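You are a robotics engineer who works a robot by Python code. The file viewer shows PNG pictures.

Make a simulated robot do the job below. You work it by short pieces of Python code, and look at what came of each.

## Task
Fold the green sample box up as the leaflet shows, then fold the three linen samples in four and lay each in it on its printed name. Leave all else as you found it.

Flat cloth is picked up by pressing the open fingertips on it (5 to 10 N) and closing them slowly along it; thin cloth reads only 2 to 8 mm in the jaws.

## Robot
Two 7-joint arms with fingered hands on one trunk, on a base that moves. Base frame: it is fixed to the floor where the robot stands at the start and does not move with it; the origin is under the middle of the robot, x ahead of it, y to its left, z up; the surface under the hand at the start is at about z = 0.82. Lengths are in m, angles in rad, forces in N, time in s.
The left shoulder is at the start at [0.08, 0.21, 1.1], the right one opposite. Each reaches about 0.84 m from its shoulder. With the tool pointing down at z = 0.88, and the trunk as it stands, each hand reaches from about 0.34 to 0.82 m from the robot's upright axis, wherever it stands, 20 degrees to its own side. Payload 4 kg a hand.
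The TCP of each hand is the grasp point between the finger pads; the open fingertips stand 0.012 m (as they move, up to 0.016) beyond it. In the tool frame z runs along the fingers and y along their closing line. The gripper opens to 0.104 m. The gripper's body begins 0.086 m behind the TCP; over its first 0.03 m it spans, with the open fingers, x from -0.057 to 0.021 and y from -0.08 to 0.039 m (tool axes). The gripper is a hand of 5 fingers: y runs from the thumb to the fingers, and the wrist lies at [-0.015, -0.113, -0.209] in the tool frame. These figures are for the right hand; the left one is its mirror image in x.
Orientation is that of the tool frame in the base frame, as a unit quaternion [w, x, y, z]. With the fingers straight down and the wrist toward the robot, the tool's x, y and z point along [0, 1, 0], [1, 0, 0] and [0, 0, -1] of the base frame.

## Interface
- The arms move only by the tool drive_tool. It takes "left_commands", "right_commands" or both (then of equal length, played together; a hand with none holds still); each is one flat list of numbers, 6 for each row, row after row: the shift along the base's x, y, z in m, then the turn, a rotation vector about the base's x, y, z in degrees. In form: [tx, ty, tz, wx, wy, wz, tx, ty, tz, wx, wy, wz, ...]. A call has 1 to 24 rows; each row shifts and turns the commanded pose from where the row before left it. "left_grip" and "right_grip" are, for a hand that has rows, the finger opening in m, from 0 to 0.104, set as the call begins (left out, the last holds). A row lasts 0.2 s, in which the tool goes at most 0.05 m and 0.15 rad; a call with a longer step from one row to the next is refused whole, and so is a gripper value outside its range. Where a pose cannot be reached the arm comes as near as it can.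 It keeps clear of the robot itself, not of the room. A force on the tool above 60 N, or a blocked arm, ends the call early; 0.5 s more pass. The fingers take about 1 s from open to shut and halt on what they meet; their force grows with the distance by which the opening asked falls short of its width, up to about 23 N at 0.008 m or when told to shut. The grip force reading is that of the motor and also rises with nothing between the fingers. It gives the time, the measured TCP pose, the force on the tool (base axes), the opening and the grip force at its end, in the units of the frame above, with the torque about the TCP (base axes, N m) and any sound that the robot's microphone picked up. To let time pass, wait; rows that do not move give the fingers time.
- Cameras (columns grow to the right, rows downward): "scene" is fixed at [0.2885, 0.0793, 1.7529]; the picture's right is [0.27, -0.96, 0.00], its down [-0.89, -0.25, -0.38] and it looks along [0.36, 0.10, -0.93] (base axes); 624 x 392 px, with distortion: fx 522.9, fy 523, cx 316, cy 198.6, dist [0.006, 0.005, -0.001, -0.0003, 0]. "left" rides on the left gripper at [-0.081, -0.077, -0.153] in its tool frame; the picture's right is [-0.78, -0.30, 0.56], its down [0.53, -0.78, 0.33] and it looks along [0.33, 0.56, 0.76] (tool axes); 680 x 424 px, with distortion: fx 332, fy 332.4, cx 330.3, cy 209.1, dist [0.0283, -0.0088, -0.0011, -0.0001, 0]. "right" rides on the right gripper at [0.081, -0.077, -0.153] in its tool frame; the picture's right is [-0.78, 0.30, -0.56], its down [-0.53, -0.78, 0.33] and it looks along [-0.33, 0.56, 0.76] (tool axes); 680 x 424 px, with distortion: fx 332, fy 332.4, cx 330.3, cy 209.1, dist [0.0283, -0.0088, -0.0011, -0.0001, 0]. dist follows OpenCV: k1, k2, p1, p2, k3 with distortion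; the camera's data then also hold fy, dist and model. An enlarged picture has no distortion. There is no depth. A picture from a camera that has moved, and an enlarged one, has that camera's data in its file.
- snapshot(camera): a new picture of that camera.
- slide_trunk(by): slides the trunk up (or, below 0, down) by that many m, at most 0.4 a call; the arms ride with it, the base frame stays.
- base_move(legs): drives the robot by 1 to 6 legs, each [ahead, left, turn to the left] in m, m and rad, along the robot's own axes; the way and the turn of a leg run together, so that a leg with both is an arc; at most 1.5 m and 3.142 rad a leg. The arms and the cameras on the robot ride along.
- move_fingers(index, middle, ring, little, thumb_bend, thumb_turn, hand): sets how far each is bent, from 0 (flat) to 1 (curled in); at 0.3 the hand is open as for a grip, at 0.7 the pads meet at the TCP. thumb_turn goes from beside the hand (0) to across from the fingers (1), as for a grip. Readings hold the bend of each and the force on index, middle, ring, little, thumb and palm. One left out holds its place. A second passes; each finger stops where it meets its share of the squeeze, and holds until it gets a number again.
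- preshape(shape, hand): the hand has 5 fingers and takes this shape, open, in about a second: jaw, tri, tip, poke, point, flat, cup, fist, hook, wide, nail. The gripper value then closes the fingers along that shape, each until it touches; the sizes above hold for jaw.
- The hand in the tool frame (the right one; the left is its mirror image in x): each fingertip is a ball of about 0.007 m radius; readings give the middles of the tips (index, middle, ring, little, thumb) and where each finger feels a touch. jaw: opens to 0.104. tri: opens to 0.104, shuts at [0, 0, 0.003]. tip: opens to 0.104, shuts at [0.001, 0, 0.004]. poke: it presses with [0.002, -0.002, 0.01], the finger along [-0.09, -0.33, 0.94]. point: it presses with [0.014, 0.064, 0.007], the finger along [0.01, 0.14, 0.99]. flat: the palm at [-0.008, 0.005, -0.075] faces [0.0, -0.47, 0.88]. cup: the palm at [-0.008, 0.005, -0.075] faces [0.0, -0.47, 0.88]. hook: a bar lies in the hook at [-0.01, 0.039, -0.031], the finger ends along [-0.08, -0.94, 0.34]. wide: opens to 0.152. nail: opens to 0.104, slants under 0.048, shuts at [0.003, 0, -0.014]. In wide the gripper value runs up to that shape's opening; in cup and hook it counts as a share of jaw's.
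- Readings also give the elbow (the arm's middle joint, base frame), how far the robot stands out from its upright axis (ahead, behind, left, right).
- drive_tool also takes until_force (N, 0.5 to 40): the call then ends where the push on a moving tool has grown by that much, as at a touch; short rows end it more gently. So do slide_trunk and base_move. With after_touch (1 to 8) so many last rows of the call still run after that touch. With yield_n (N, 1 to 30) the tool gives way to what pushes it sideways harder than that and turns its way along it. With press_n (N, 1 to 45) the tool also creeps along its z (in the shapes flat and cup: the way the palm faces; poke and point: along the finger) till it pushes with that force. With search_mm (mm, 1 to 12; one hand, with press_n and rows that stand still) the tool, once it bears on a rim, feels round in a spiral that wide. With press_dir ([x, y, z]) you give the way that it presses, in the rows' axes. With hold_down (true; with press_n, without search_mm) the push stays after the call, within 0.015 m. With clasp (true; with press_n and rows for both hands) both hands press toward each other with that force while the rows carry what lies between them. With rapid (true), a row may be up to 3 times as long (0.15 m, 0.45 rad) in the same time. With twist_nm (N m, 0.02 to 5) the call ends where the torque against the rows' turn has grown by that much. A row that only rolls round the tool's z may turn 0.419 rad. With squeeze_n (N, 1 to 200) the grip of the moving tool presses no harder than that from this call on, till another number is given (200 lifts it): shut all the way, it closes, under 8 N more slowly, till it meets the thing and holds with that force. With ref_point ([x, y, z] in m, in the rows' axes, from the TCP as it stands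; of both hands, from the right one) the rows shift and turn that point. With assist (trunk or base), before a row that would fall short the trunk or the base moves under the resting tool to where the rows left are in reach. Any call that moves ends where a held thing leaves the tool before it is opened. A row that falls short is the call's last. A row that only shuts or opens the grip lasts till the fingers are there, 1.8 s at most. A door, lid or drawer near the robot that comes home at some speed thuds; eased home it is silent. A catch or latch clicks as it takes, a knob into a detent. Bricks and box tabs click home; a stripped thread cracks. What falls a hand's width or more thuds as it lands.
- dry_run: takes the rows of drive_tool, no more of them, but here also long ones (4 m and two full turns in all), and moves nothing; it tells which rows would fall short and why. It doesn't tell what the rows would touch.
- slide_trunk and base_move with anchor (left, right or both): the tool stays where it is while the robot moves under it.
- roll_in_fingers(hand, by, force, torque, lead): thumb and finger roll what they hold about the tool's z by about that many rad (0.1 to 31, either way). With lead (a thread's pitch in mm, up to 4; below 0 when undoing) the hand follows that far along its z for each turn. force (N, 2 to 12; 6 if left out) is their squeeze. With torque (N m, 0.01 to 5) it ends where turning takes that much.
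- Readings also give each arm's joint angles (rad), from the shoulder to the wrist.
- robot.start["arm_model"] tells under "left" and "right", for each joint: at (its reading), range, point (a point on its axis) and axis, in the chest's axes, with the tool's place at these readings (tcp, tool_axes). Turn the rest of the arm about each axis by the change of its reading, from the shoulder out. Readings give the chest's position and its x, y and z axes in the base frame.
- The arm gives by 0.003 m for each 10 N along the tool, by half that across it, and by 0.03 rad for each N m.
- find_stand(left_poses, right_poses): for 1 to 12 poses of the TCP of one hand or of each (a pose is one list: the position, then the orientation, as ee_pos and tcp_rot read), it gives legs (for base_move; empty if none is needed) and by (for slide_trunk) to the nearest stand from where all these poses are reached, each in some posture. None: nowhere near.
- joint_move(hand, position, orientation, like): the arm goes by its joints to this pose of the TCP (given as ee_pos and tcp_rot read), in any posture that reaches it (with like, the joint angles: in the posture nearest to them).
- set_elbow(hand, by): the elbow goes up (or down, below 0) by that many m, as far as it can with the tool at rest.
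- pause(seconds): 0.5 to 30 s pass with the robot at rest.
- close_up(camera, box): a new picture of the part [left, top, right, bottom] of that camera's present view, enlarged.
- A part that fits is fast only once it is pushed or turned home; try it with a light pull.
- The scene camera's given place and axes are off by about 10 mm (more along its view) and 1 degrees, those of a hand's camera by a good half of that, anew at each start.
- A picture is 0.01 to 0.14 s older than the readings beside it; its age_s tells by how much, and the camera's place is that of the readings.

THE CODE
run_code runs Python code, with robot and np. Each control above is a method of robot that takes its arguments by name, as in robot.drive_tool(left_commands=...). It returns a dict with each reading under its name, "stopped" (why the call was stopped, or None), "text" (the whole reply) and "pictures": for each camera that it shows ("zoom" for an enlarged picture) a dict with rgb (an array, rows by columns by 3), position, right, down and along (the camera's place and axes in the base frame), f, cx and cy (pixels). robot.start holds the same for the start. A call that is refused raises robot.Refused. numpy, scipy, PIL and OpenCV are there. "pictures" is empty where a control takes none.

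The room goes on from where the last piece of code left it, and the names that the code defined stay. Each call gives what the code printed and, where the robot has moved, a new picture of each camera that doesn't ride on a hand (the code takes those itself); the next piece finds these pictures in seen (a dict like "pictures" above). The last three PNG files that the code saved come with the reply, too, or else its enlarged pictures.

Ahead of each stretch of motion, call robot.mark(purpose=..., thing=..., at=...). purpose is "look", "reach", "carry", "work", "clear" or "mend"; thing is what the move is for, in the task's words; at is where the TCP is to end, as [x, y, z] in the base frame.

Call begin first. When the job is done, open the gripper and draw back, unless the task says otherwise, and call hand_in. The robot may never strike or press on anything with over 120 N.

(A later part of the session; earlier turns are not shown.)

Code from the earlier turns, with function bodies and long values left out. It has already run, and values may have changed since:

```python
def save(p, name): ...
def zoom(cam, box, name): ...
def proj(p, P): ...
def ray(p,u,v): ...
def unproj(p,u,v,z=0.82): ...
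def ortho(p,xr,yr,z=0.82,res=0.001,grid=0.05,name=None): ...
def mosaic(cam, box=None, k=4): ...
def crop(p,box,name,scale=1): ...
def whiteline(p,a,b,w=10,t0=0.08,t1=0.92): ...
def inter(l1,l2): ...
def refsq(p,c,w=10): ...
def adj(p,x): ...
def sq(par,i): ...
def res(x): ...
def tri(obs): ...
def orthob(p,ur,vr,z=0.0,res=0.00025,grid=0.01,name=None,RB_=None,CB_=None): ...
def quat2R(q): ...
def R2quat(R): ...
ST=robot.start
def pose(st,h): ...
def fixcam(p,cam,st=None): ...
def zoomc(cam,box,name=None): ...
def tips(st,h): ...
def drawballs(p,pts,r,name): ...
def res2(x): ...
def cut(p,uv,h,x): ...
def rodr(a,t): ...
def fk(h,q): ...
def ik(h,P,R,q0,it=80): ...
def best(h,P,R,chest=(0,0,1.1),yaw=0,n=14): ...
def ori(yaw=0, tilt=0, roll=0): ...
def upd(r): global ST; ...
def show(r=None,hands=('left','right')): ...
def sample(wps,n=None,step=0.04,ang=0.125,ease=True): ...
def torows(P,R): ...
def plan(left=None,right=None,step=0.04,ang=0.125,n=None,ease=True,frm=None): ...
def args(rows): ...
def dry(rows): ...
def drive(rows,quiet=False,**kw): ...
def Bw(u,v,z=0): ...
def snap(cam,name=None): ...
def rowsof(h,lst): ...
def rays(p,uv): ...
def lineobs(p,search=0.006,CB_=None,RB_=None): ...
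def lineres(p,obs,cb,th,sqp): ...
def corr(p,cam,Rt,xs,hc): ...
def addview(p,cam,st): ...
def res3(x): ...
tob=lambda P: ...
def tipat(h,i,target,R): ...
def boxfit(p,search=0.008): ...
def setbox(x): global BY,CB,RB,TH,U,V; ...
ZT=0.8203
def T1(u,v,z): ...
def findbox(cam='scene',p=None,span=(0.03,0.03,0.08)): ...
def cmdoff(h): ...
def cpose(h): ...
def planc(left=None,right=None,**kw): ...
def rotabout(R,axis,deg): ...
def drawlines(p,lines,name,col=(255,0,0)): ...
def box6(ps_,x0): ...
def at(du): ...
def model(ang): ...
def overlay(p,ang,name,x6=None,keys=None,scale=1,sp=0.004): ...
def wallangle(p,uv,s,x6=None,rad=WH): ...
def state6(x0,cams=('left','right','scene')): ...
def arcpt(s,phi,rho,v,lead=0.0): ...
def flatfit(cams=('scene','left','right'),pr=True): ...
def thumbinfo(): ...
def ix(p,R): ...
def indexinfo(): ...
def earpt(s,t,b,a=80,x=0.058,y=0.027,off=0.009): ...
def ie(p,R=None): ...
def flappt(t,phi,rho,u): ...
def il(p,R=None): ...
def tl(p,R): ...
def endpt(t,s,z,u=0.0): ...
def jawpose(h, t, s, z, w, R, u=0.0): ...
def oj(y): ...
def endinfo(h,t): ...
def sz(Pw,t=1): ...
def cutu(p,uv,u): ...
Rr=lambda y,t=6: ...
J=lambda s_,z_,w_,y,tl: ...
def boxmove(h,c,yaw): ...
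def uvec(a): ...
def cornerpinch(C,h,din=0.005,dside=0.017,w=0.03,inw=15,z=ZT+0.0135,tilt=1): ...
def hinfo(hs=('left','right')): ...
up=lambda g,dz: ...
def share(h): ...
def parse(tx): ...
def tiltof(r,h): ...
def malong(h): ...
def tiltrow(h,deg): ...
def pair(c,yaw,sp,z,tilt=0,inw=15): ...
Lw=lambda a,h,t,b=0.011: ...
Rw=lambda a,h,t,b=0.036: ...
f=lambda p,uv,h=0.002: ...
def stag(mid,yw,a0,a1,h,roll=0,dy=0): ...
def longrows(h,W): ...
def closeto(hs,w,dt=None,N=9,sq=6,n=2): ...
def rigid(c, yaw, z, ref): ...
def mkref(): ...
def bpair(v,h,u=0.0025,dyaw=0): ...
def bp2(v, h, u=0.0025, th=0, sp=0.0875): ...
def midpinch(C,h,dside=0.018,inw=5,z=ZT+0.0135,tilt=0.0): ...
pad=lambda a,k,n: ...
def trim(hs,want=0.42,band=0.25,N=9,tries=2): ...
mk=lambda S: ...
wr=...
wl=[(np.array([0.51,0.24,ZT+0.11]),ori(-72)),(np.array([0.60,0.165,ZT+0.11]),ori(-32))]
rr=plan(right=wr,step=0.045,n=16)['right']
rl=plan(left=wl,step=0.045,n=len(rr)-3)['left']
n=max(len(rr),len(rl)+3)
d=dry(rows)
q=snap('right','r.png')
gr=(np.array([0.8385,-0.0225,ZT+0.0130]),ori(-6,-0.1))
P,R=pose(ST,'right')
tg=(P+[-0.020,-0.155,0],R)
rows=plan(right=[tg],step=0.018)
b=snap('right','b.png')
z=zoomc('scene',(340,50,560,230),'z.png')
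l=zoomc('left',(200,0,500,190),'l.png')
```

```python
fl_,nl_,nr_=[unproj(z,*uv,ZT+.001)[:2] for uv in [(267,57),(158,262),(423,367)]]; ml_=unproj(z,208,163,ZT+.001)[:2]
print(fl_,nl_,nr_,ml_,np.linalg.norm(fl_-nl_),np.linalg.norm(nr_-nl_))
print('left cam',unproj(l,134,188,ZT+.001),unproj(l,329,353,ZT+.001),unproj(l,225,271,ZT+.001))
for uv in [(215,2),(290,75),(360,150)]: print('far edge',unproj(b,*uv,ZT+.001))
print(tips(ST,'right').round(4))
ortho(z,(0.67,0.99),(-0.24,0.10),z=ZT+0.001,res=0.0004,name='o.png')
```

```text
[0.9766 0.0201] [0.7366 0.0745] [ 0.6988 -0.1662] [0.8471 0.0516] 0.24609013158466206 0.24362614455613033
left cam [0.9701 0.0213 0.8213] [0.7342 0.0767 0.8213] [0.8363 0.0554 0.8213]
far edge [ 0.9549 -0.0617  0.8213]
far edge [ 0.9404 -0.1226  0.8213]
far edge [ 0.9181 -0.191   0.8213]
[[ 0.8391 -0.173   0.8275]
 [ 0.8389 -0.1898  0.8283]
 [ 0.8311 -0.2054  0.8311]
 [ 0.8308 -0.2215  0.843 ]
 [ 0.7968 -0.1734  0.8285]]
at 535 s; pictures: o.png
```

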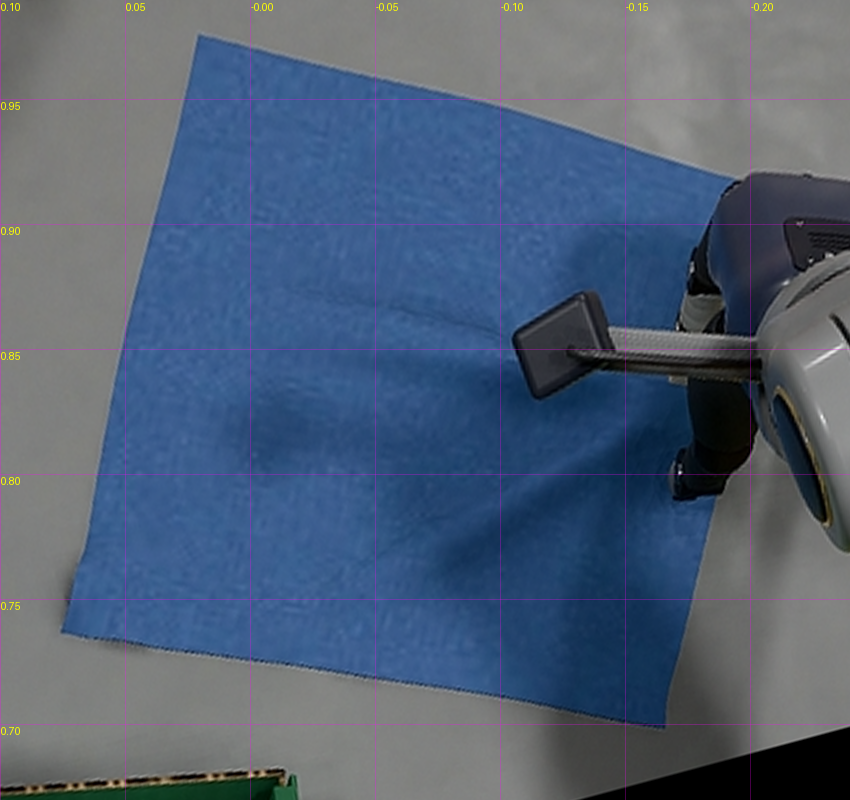

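```python
gl=(np.array([0.860,0.028,ZT+0.0130]),ori(-16,-0.1))
wl=[(np.array([0.745,0.075,ZT+0.08]),ori(-22)),(gl[0]+[-0.018,0.007,0.035],gl[1]),up(gl,0.012),gl]
rows=plan(left=wl,step=0.036); d=dry(rows)
if 'fall short' not in d['text']:
    robot.mark(purpose='reach',thing='left edge of the blue linen sample',at=gl[0].round(4).tolist())
    r=drive(rows,quiet=True); hinfo()
    r=drive({'left':np.zeros((3,6))},quiet=True,press_n=9); hinfo()
    trim(['left'],want=0.48,band=0.22)
    robot.mark(purpose='work',thing='middle line of the blue linen sample (pinch)',at=gl[0].round(4).tolist())
    if 0.2<malong('left')[3]<0.76: closeto(['left'],0.034,{'left':0.0})
    print('right',np.round(malong('right'),3))
a=zoomc('left',(220,150,520,380),'a.png'); b=zoomc('right',(170,150,470,380),'b.png'); z=zoomc('scene',(340,50,560,230),'z.png')
```

```text
DRY 11 rows: every row is in reach
left fingertips at the last pose, as now bent (base frame): [[0.89, 0.013, 0.829], [0.895, 0.029, 0.829], [0.9, 0.045, 0.832], [0.907, 0.058, 0.845], [0.828, 0.037, 0.83]]
left t 537.2 P [0.8606, 0.0276, 0.8336] F [0.4, -0.1, -0.9] w 0.0521 gf 0.1 ff [0.0, 0.0, 0.0, 0.0, 0.0, 0.0] tipz [0.0095 0.009  0.012  0.0255 0.011 ] tipy [0.0325, 0.0324, 0.0333, 0.036, -0.0347]
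right t 537.2 P [0.8182, -0.1777, 0.8325] F [0.4, 1.8, 7.2] w 0.0287 gf 0.7 ff [0.4, 0.0, 0.0, 0.0, 0.0, 0.0] tipz [0.0086 0.0094 0.0122 0.0241 0.0096] tipy [0.0186, 0.0201, 0.014, 0.0155, -0.0234]
left t 538.0 P [0.8618, 0.0278, 0.8316] F [-0.8, 0.8, 7.6] w 0.0517 gf 0.1 ff [0.1, 0.0, 0.1, 0.1, 0.0, 0.0] tipz [0.0073 0.0074 0.0104 0.0239 0.0087] tipy [0.0323, 0.0324, 0.0333, 0.036, -0.0347]
right t 538.0 P [0.8184, -0.1785, 0.8307] F [1.0, 1.4, 5.6] w 0.0285 gf 0.4 ff [0.3, 0.1, 0.0, 0.0, 0.0, 0.0] tipz [0.0068 0.0076 0.0104 0.0223 0.0078] tipy [0.0186, 0.0201, 0.014, 0.0155, -0.0234]
  trim left share 0.79 F 7.6 d 0.0670 tilt [ 0.18 -0.14] -> 0.31
  trim left share 0.17 F 10.3 d 0.0673 tilt [ 0.11 -0.23] -> -0.41
  after left [0.222 0.066 7.8   0.934] [-0.14 -0.18]
right [-0.024  0.043  6.9    0.42 ]
at 540 s; pictures: scene, a.png, b.png, z.png
```

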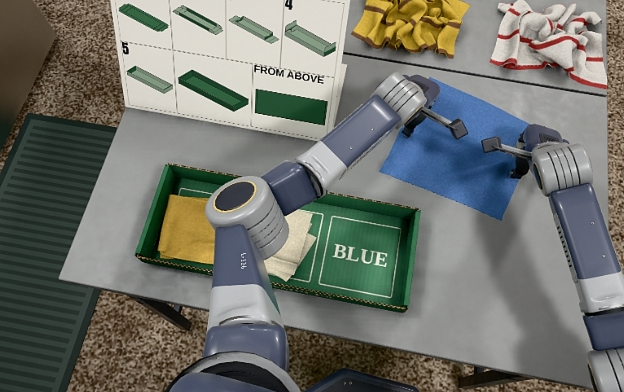

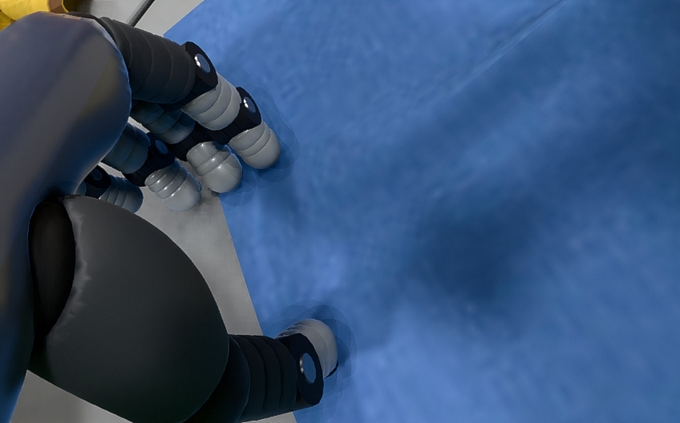

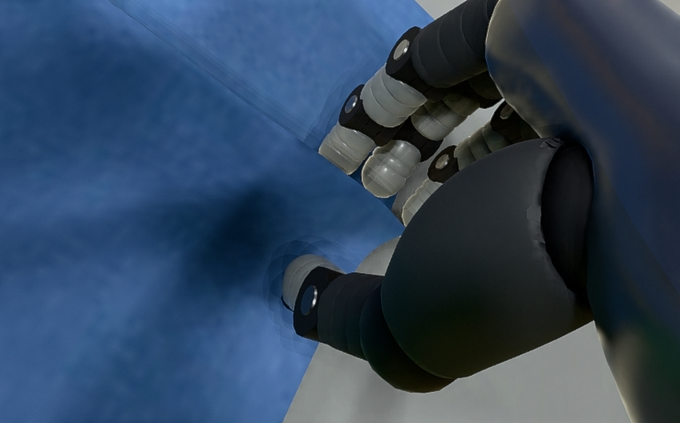

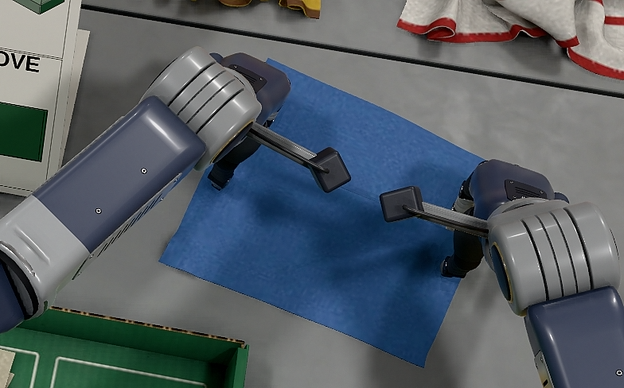

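```python
r=drive({'left':np.array([tiltrow('left',0.27),[0]*6],float)},quiet=True,press_n=9); print(np.round(malong('left'),3),tiltof(ST,'left'))
if 0.15<malong('left')[3]<0.78: closeto(['left'],0.033,{'left':0.05})
a=zoomc('left',(220,150,520,380),'a.png'); z=zoomc('scene',(340,50,560,230),'z.png')
```

```text
[-0.012  0.065  8.8    0.479] [ 0.34 -0.12]
left t 541.5 P [0.8618, 0.0273, 0.8325] F [-0.1, 0.3, 10.4] w 0.0382 gf 1.8 ff [0.0, 0.1, 0.0, 0.0, 2.1, 0.0] tipz [0.0082 0.0085 0.0113 0.024  0.0093] tipy [0.0247, 0.0233, 0.0242, 0.0262, -0.0304]
   left [-0.066  0.054 10.4    0.383] [ 0.11 -0.23]
at 542 s; pictures: scene, a.png, z.png
```

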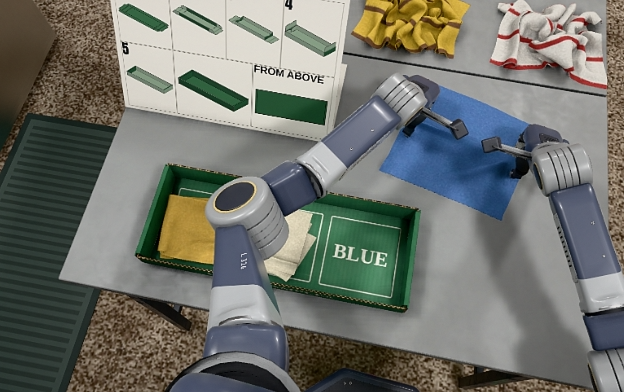

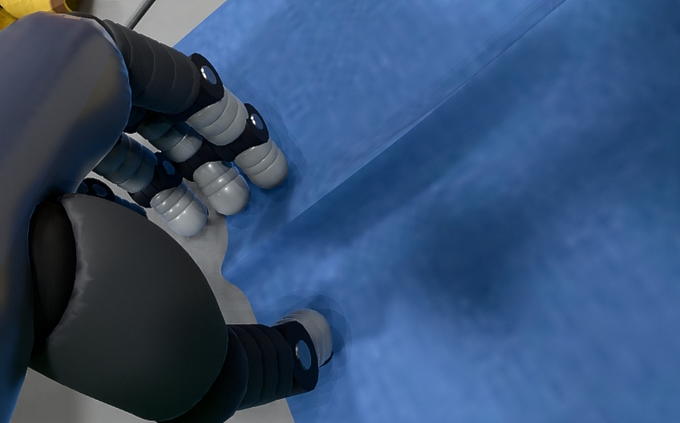

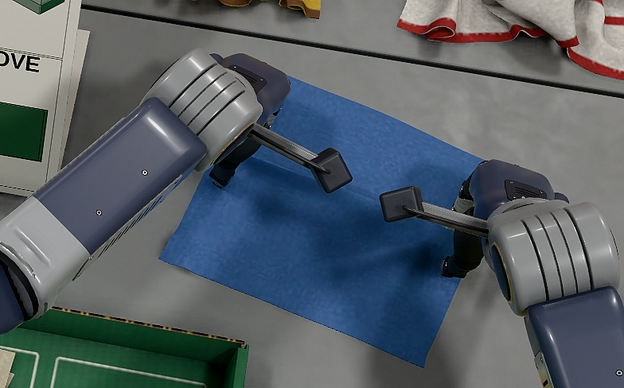

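```python
closeto(['left','right'],0.020,{'left':0.0,'right':0.1},n=3)
a0=zoomc('left',(220,150,520,380),'a0.png'); b0=zoomc('right',(170,150,470,380),'b0.png')
```

```text
left t 542.6 P [0.8621, 0.0269, 0.8311] F [-1.1, -1.1, 8.5] w 0.0244 gf 6.0 ff [0.0, 0.0, 0.1, 0.0, 2.3, 0.0] tipz [0.0073 0.0075 0.0095 0.0234 0.0076] tipy [0.0148, 0.0175, 0.0135, 0.016, -0.0162]
right t 542.6 P [0.8189, -0.1789, 0.8312] F [-0.4, 0.8, 6.2] w 0.0183 gf 1.6 ff [0.1, 0.0, 0.0, 0.0, 0.0, 0.0] tipz [0.0075 0.0084 0.0106 0.0228 0.0099] tipy [0.0112, 0.0137, 0.011, 0.0118, -0.013]
   left [0.026 0.032 8.5   0.596] [ 0.5  -0.09]
   right [-0.055  0.025  6.2    0.153] [0.55 0.27]
at 543 s; pictures: scene, a0.png, b0.png
```

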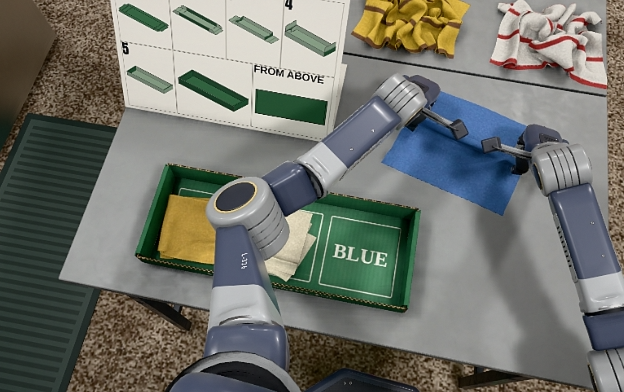

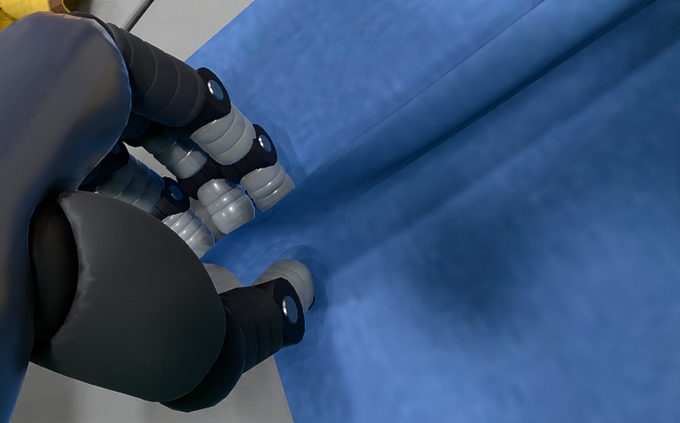

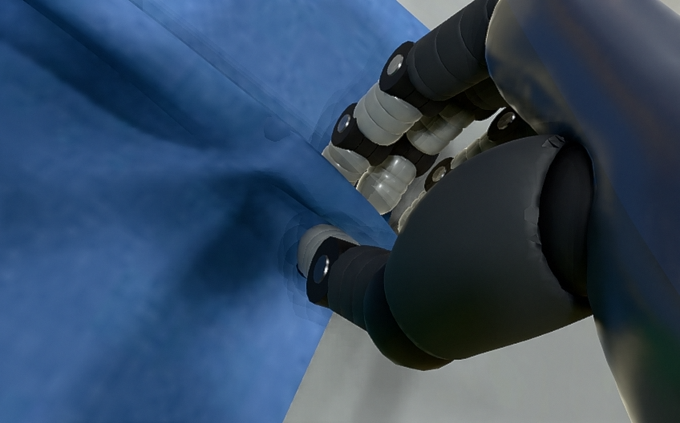

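```python
closeto(['left','right'],0.0,{'left':0.0,'right':-0.35},N=8,sq=12,n=3)
z=zoomc('scene',(340,50,560,230),'z0.png')
if min(ST['left_gripper_width'],ST['right_gripper_width'])>0.002:
    Pl,Pr=np.array(ST['left_ee_pos'][:2]),np.array(ST['right_ee_pos'][:2]); c0=(Pl+Pr)/2; sp=np.linalg.norm(Pl-Pr); yw=np.degrees(np.arctan2(*(Pl-Pr)[::-1]))-90; print(c0,sp,yw)
    W=[pair(c0,yw,sp-0.001,ZT+0.045,2,5),pair(c0+[0.0,-0.006],yw+2,sp-0.002,ZT+0.105,7,5),pair((0.845,-0.135),-3,sp-0.002,ZT+0.138,11,5),pair((0.85,-0.205),3.5,sp-0.002,ZT+0.134,13,5)]
    rows=plan(left=[w[0] for w in W],right=[w[1] for w in W],step=0.022)
    d=dry(rows)
    if 'fall short' not in d['text']:
        robot.mark(purpose='work',thing='blue linen sample, first fold',at=[0.64,-0.31,0.845])
        r=drive(rows,quiet=True); hinfo()
l=snap('left','l.png'); q=snap('right','r.png')
```

```text
left t 544.1 P [0.8619, 0.0263, 0.831] F [0.6, -1.1, 9.7] w 0.0096 gf 11.7 ff [0.3, 0.0, 0.0, 0.0, 0.0, 0.0] tipz [0.0075 0.008  0.0093 0.0225 0.0089] tipy [0.0078, 0.0085, 0.0056, 0.0079, -0.0064]
right t 544.1 P [0.8204, -0.1778, 0.8316] F [0.7, 0.1, 8.5] w 0.0079 gf 12.1 ff [1.4, 0.0, 0.1, 0.0, 0.0, 0.1] tipz [0.0085 0.008  0.011  0.0232 0.0107] tipy [0.0066, 0.0099, 0.0047, 0.0071, -0.0075]
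   left [0.064 0.015 9.7   0.955] [ 0.69 -0.23]
   right [0.026 0.016 8.5   0.694] [0.63 0.36]
[ 0.8412 -0.0758] 0.20827640288808522 -11.493364663083938
DRY 12 rows: every row is in reach
left fingertips at the last pose, as now bent (base frame): [[0.851, -0.105, 0.947], [0.852, -0.089, 0.947], [0.849, -0.072, 0.949], [0.848, -0.057, 0.962], [0.836, -0.101, 0.946]]
right fingertips at the last pose, as now bent (base frame): [[0.86, -0.301, 0.946], [0.864, -0.318, 0.947], [0.862, -0.335, 0.949], [0.863, -0.35, 0.961], [0.846, -0.309, 0.945]]
left t 547.9 P [0.8431, -0.1004, 0.9484] F [0.4, -0.8, -0.5] w 0.0026 gf 12.0 ff [0.1, 0.0, 0.0, 0.1, 0.0, 0.0] tipz [0.126  0.1268 0.1279 0.1408 0.126 ] tipy [0.0075, 0.004, 0.0011, 0.0027, -0.0062]
right t 547.9 P [0.8534, -0.3088, 0.9482] F [-0.1, -0.1, -0.5] w 0.0008 gf 12.0 ff [0.0, 0.1, 0.1, 0.0, 0.1, 0.1] tipz [0.1257 0.1259 0.1271 0.1398 0.1249] tipy [0.0073, 0.0036, -0.0008, 0.0013, -0.0056]
at 549 s; pictures: scene, z0.png, l.png, r.png
```

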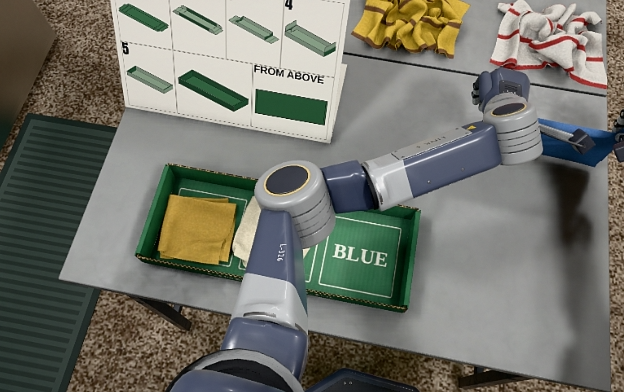

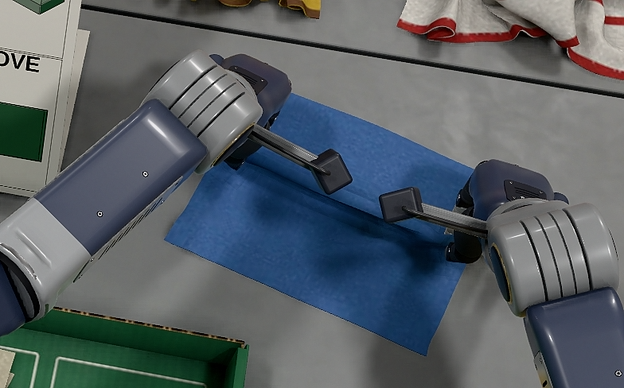

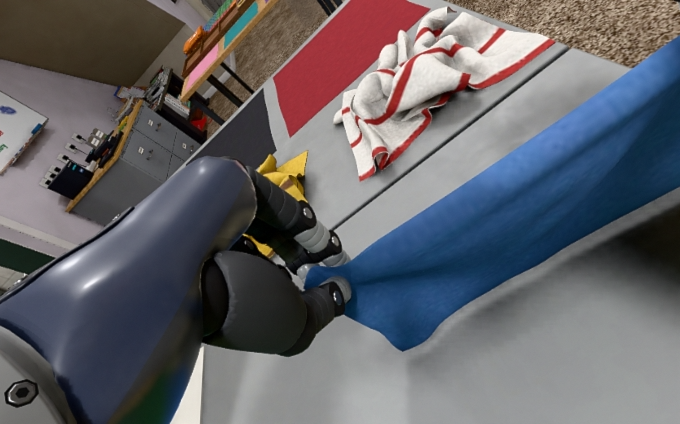

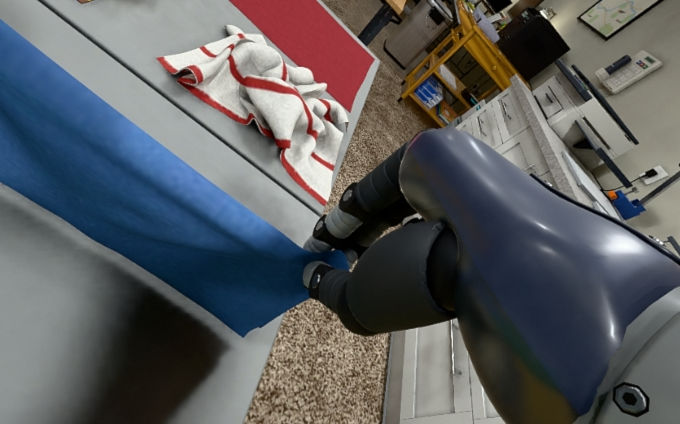

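```python
sp=0.2065
W=[pair((x,y),3.8,sp,ZT+h,t,5) for x,y,h,t in[(0.825,-0.205,0.112,15),(0.78,-0.206,0.092,18),(0.735,-0.207,0.061,20),(0.697,-0.209,0.034,21),(0.667,-0.211,0.023,21),(0.642,-0.212,0.021,20)]]
rows=plan(left=[w[0] for w in W],right=[w[1] for w in W],step=0.023)
d=dry(rows)
if 'fall short' not in d['text']:
    r=drive(rows,quiet=True); hinfo()
l=snap('left','l.png'); q=snap('right','r.png'); z=zoomc('scene',(430,160,624,330),'z.png')
```

```text
DRY 12 rows: every row is in reach
left fingertips at the last pose, as now bent (base frame): [[0.643, -0.116, 0.84], [0.64, -0.098, 0.841], [0.637, -0.08, 0.841], [0.635, -0.066, 0.854], [0.63, -0.109, 0.838]]
right fingertips at the last pose, as now bent (base frame): [[0.656, -0.307, 0.84], [0.656, -0.325, 0.84], [0.653, -0.341, 0.841], [0.653, -0.356, 0.853], [0.644, -0.315, 0.837]]
left t 554.1 P [0.6363, -0.1083, 0.8397] F [0.3, -0.1, -0.3] w 0.0018 gf 11.6 ff [0.0, 0.0, 0.0, 0.0, 0.1, 0.0] tipz [0.0185 0.0186 0.0191 0.0316 0.0165] tipy [0.0077, 0.0054, 0.0011, 0.0027, -0.0062]
right t 554.1 P [0.6494, -0.3149, 0.8407] F [-0.7, -0.2, 0.2] w 0.0008 gf 11.8 ff [0.0, 0.0, 0.0, 0.1, 0.0, 0.1] tipz [0.0192 0.0189 0.0195 0.032  0.0168] tipy [0.0073, 0.0036, -0.0008, 0.0013, -0.0056]
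at 554 s; pictures: scene, l.png, r.png, z.png
```

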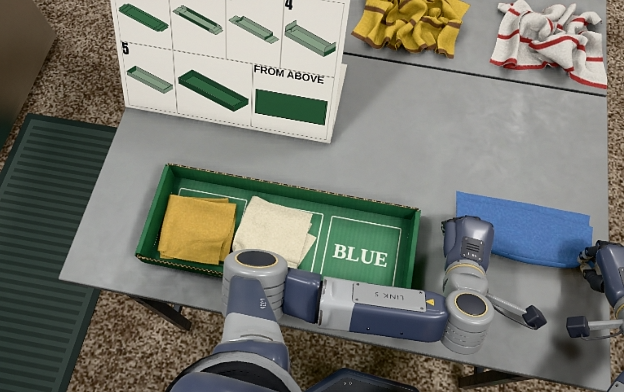

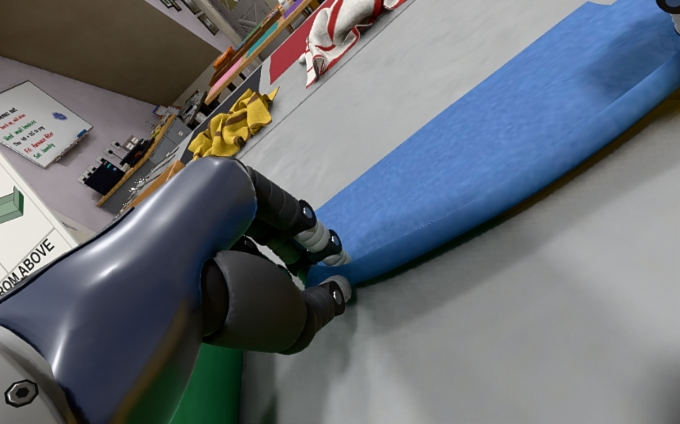

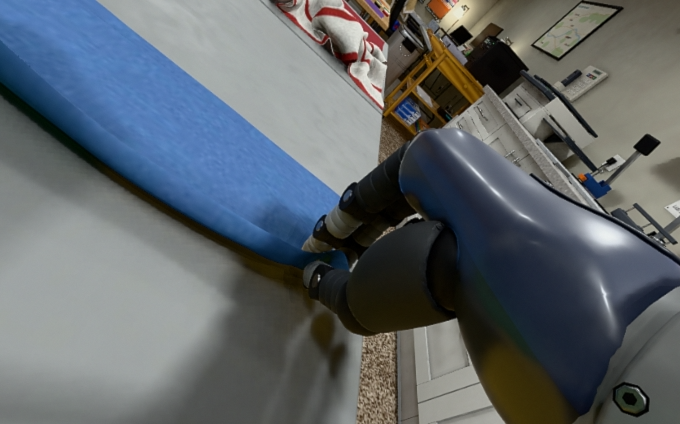

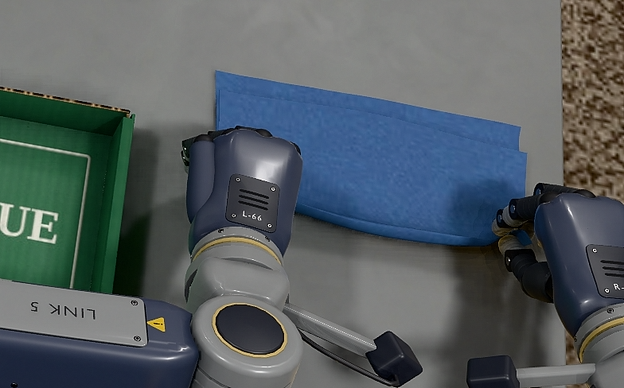

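```python
robot.mark(purpose='clear',thing='blue linen sample',at=(np.array(ST['right_ee_pos'])+[-0.01,0,0.045]).round(4).tolist())
rw=np.array([[-0.001,0,0.003,0,0,0],[-0.003,0,0.004,0,0,0],[-0.002,0,0.014,0,0,0],[0,0,0.022,0,0,0]])
r=drive({'left':rw,'right':rw},quiet=True,left_grip=0.032,right_grip=0.032); hinfo()
l=snap('left'); q=snap('right'); z=zoomc('scene',(430,160,624,330))
ortho(z,(0.58,0.78),(-0.37,-0.06),z=ZT+0.003,res=0.0003,grid=0.02,name='o.png')
ortho(l,(0.58,0.78),(-0.37,-0.06),z=ZT+0.003,res=0.0003,grid=0.02,name='o2.png')
zc=zoomc('scene',(150,170,340,290),'z.png')
```

```text
left t 555.3 P [0.628, -0.1088, 0.8841] F [-0.1, -0.6, 0.2] w 0.032 gf 0.1 ff [0.0, 0.0, 0.0, 0.0, 0.0, 0.0] tipz [0.0675 0.068  0.0719 0.0833 0.0528] tipy [0.0235, 0.0234, 0.0237, 0.025, -0.0235]
right t 555.3 P [0.6433, -0.316, 0.8865] F [0.2, 0.2, 0.3] w 0.031 gf 0.0 ff [0.0, 0.0, 0.0, 0.0, 0.1, 0.0] tipz [0.07   0.0706 0.0742 0.0861 0.0547] tipy [0.0228, 0.0234, 0.0238, 0.025, -0.0243]
at 555 s; pictures: scene, o.png, o2.png, z.png
```

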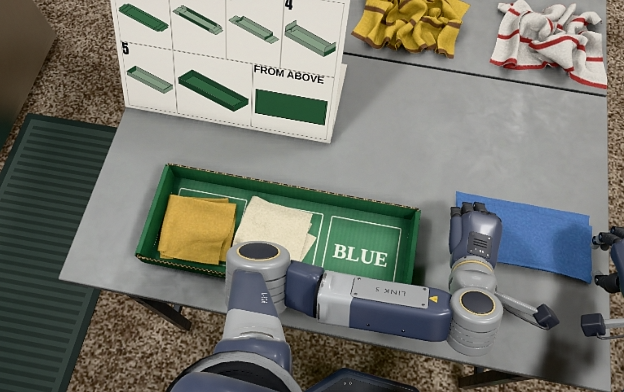

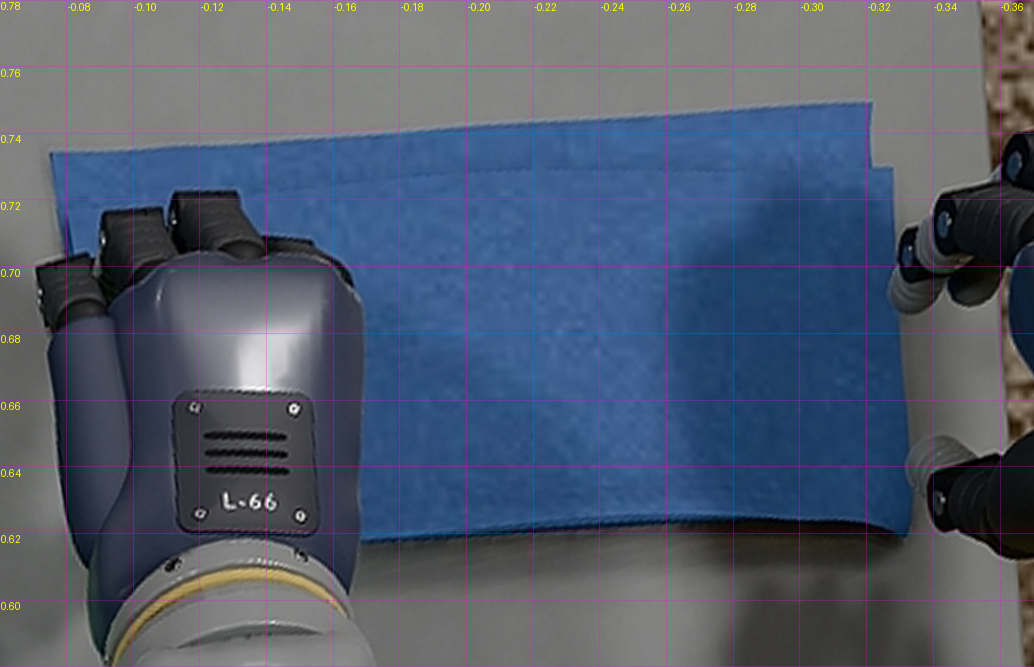

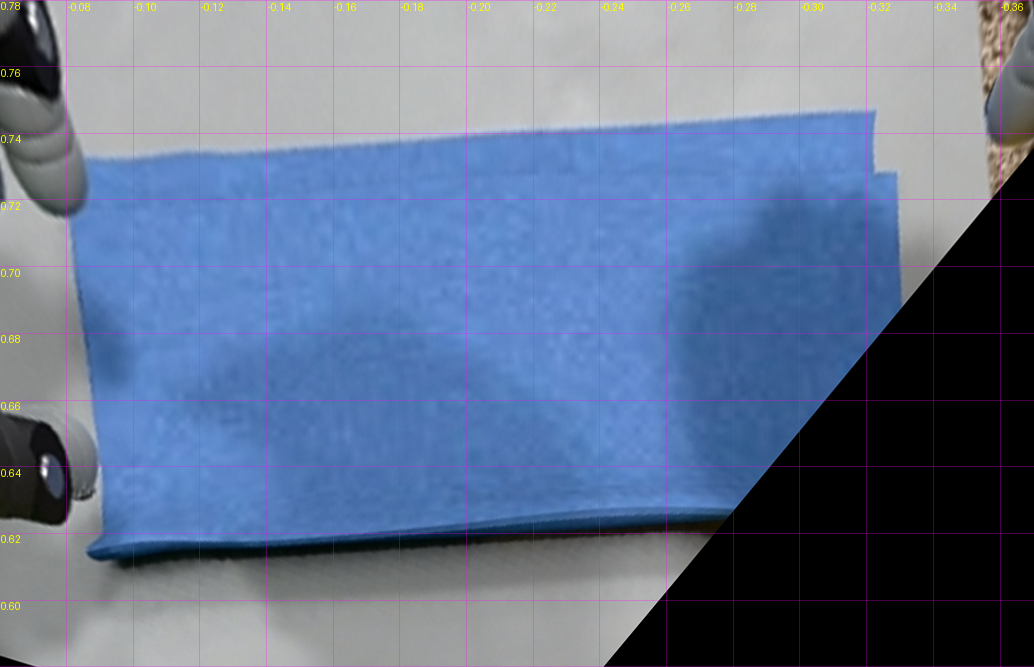

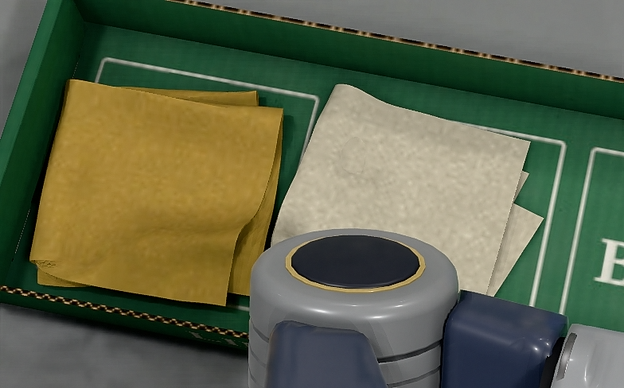

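```python
a=zoomc('left',(330,200,560,360),'a.png'); b=zoomc('right',(130,200,360,360),'b.png'); z=zoomc('scene',(490,225,610,300),'z.png')
```

```text
at 555 s; pictures: a.png, b.png, z.png
```

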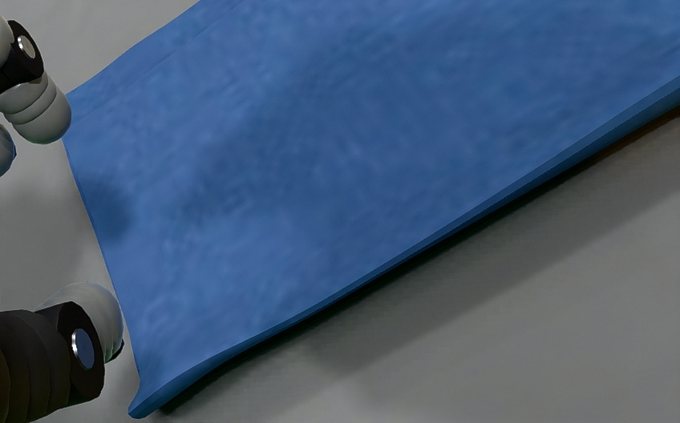

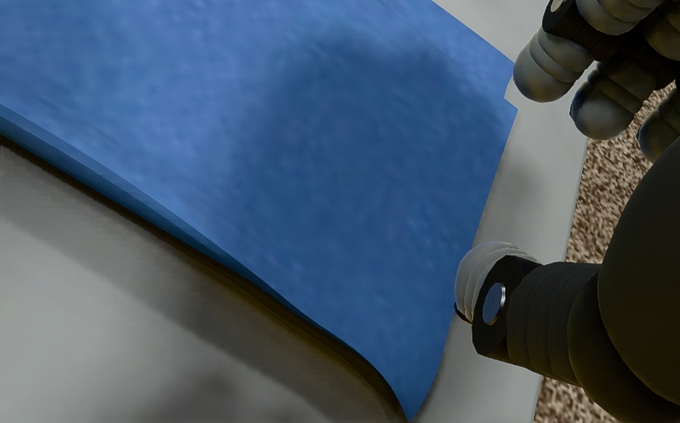

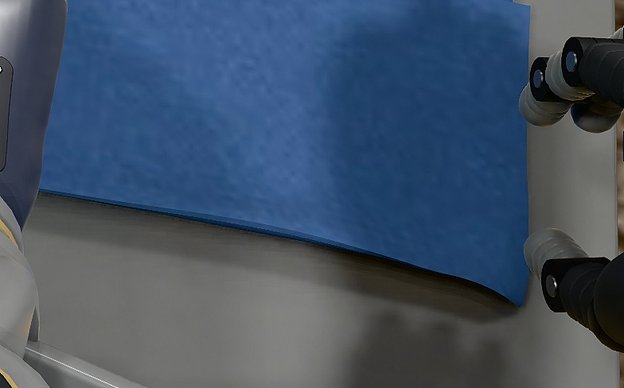

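```python
A=(np.array([0.6305,-0.2150,ZT+0.0150]),ori(-86,-0.1,0)); B=(np.array([0.7168,-0.2090,ZT+0.0145]),ori(94,0.0,0))
wl=[(np.array([0.620,-0.117,ZT+0.066]),ori(-28,13)),(np.array([0.620,-0.137,ZT+0.062]),ori(-68,4)),(A[0]+[-0.006,0.035,0.038],A[1]),up(A,0.018)]
wr=[(np.array([0.67,-0.315,ZT+0.066]),ori(32,13)),(np.array([0.71,-0.29,ZT+0.062]),ori(71,4)),(B[0]+[0.008,-0.035,0.038],B[1]),up(B,0.018)]
rows=plan(left=wl,right=wr,step=0.035)
d=dry(rows)
if 'fall short' not in d['text']:
    robot.mark(purpose='reach',thing='middle line of the half-folded blue linen sample',at=B[0].round(4).tolist())
    r=drive(rows,quiet=True,left_grip=0.053,right_grip=0.053,squeeze_n=200); hinfo()
    if not r['stopped'] and np.linalg.norm(pose(ST,'right')[0]-up(B,0.018)[0])<0.008:
        r=drive(plan(left=[A],right=[B],step=0.012),quiet=True); hinfo()
        r=drive({h:np.zeros((3,6)) for h in('left','right')},quiet=True,press_n=9); hinfo()
        for h in('left','right'): print(h,np.round(malong(h),3),tiltof(ST,h))
a=zoomc('left',(220,150,520,380),'a.png'); b=zoomc('right',(170,170,470,400),'b.png'); z=zoomc('scene',(430,160,624,330),'z.png')
```

```text
DRY 15 rows: every row is in reach
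left fingertips at the last pose, as now bent (base frame): [[0.627, -0.238, 0.85], [0.644, -0.237, 0.85], [0.661, -0.236, 0.854], [0.676, -0.238, 0.866], [0.63, -0.191, 0.851]]
right fingertips at the last pose, as now bent (base frame): [[0.709, -0.185, 0.846], [0.726, -0.184, 0.846], [0.742, -0.182, 0.85], [0.758, -0.18, 0.862], [0.718, -0.231, 0.847]]
left t 558.8 P [0.6303, -0.2149, 0.8525] F [0.0, 0.6, 0.8] w 0.0527 gf 0.1 ff [0.0, 0.0, 0.1, 0.1, 0.1, 0.0] tipz [0.0276 0.0285 0.0318 0.0432 0.0293] tipy [0.034, 0.0335, 0.0336, 0.0352, -0.0352]
right t 558.8 P [0.7169, -0.2085, 0.8504] F [-0.4, 0.2, -0.2] w 0.0528 gf 0.1 ff [0.0, 0.1, 0.1, 0.0, 0.1, 0.1] tipz [0.0259 0.0262 0.0304 0.0418 0.027 ] tipy [0.0347, 0.0347, 0.0344, 0.0365, -0.0343]
left t 559.8 P [0.6321, -0.2155, 0.8358] F [0.4, 0.1, 0.6] w 0.0527 gf 0.0 ff [0.0, 0.0, 0.0, 0.1, 0.0, 0.1] tipz [0.011  0.0119 0.0153 0.0267 0.0125] tipy [0.034, 0.0335, 0.0336, 0.0352, -0.0352]
right t 559.8 P [0.7159, -0.208, 0.8334] F [-0.2, -0.5, -0.7] w 0.0528 gf 0.2 ff [0.1, 0.0, 0.2, 0.1, 0.0, 0.0] tipz [0.009  0.0093 0.0135 0.0249 0.0099] tipy [0.0347, 0.0347, 0.0344, 0.0365, -0.0343]
left t 560.6 P [0.6305, -0.2147, 0.832] F [-1.2, 0.9, 12.4] w 0.0527 gf 0.1 ff [0.0, 0.1, 0.0, 0.0, 0.0, 0.0] tipz [0.0078 0.0076 0.0117 0.0232 0.0085] tipy [0.0329, 0.0336, 0.0336, 0.0352, -0.0352]
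right t 560.6 P [0.7162, -0.2083, 0.8327] F [0.3, -0.3, 8.3] w 0.0531 gf 0.1 ff [0.0, 0.1, 0.0, 0.0, 0.0, 0.1] tipz [0.0078 0.0088 0.0129 0.0244 0.009 ] tipy [0.0335, 0.0327, 0.0344, 0.0365, -0.0351]
left [ 0.012  0.068 12.4    0.514] [0.35 0.22]
right [-0.14   0.068  8.3    0.253] [ 0.1  -0.35]
at 561 s; pictures: scene, a.png, b.png, z.png
```

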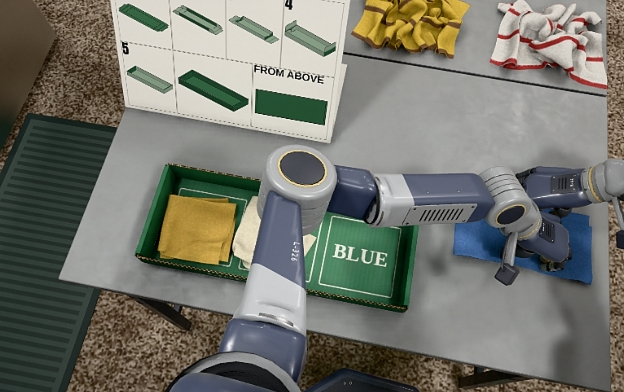

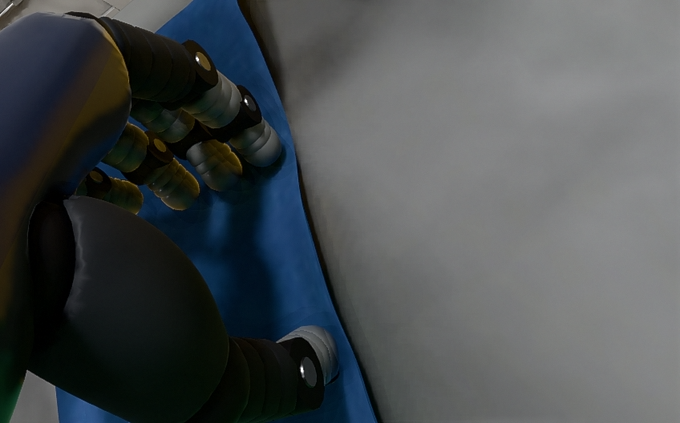

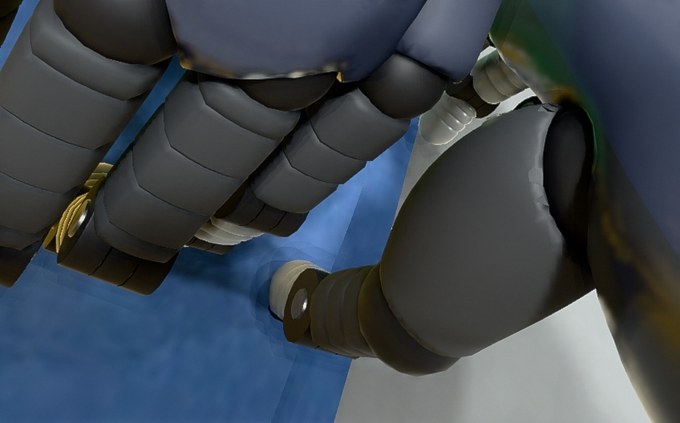

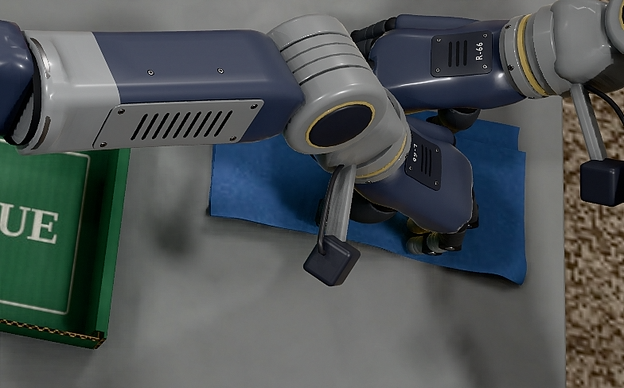

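```python
robot.mark(purpose='work',thing='middle line of the blue linen sample (pinch)',at=B[0].round(4).tolist())
closeto(['left','right'],0.037,{'left':0.05,'right':-0.15},n=3)
a=zoomc('left',(220,150,520,380),'a.png'); b=zoomc('right',(170,170,470,400),'b.png'); z=zoomc('scene',(430,160,624,330),'z.png')
```

```text
left t 561.7 P [0.6308, -0.2143, 0.8317] F [0.4, 0.0, 8.3] w 0.0387 gf 5.8 ff [0.0, 0.0, 0.1, 0.1, 0.0, 0.0] tipz [0.0084 0.0085 0.0113 0.0236 0.0093] tipy [0.0243, 0.0246, 0.0218, 0.0235, -0.0242]
right t 561.7 P [0.7172, -0.2068, 0.8314] F [-0.7, -0.2, 7.8] w 0.0394 gf 6.2 ff [0.1, 0.0, 0.0, 0.1, 0.0, 0.0] tipz [0.0071 0.0082 0.0107 0.0228 0.0079] tipy [0.0237, 0.0256, 0.0222, 0.0232, -0.0292]
   left [-0.073  0.049  8.3    0.32 ] [0.24 0.22]
   right [-0.13   0.054  7.8    0.19 ] [ 0.11 -0.23]
at 563 s; pictures: scene, a.png, b.png, z.png
```

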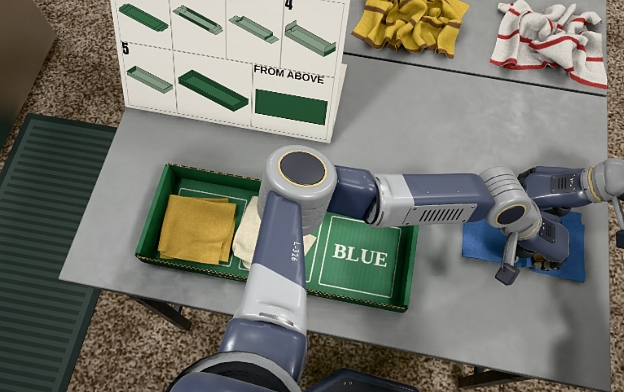

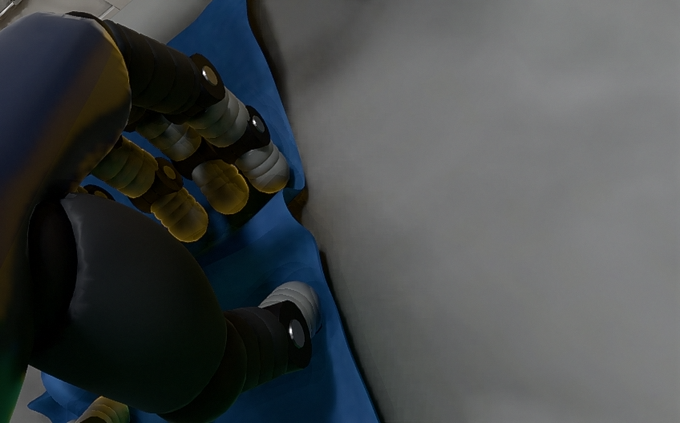

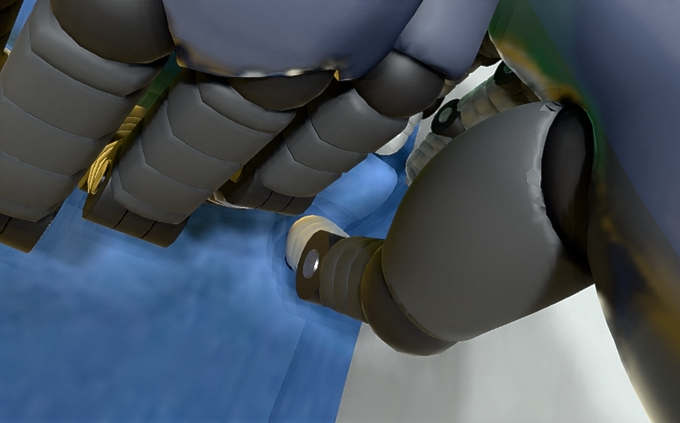

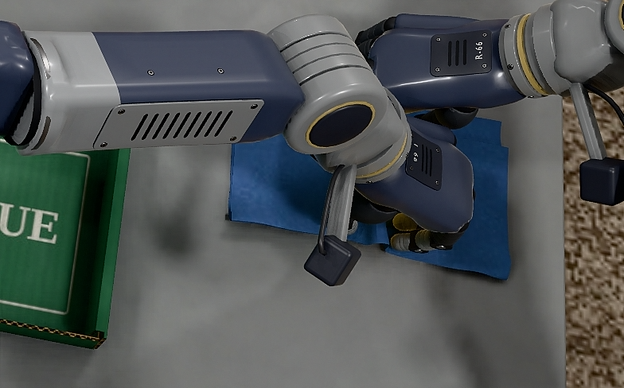

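```python
closeto(['left','right'],0.022,{'left':-0.1,'right':-0.25},n=3)
a0=zoomc('left',(220,150,520,380),'a0.png')
if all(0.05<malong(h)[3]<1.15 for h in('left','right')): closeto(['left','right'],0.0,None,N=8,sq=12,n=3)
a=zoomc('left',(220,150,520,380),'a.png'); b=zoomc('right',(170,170,470,400),'b.png'); z=zoomc('scene',(430,160,624,330),'z.png')
```

```text
left t 563.7 P [0.6306, -0.2136, 0.8317] F [-0.2, -1.8, 7.1] w 0.0202 gf 2.0 ff [0.0, 0.0, 0.1, 0.1, 0.0, 0.0] tipz [0.0083 0.0093 0.0109 0.0229 0.0106] tipy [0.0125, 0.0147, 0.0109, 0.0137, -0.0127]
right t 563.7 P [0.7162, -0.2061, 0.8322] F [-0.3, 1.0, 7.9] w 0.0188 gf 2.4 ff [0.1, 0.1, 0.1, 0.1, 0.0, 0.0] tipz [0.0092 0.0087 0.0125 0.0238 0.0104] tipy [0.0122, 0.0149, 0.0118, 0.0134, -0.0151]
   left [0.074 0.026 7.1   0.897] [0.47 0.21]
   right [0.065 0.029 7.9   0.789] [-0.   -0.11]
left t 565.0 P [0.6305, -0.2141, 0.8318] F [0.0, 0.0, 10.1] w 0.0091 gf 12.6 ff [0.0, 0.1, 0.1, 0.0, 0.1, 0.0] tipz [0.0091 0.0087 0.0101 0.0237 0.0119] tipy [0.0078, 0.0087, 0.0073, 0.0083, -0.0055]
right t 565.0 P [0.7157, -0.2063, 0.8319] F [-0.6, 1.2, 8.9] w 0.0092 gf 11.9 ff [0.0, 0.0, 0.1, 0.0, 0.1, 0.0] tipz [0.0091 0.0083 0.0114 0.0235 0.0108] tipy [0.0085, 0.0083, 0.0049, 0.0072, -0.0079]
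   left [ 0.042  0.014 10.1    0.805] [0.46 0.1 ]
   right [0.066 0.016 8.9   0.955] [-0.   -0.11]
at 565 s; pictures: scene, a.png, b.png, z.png
```

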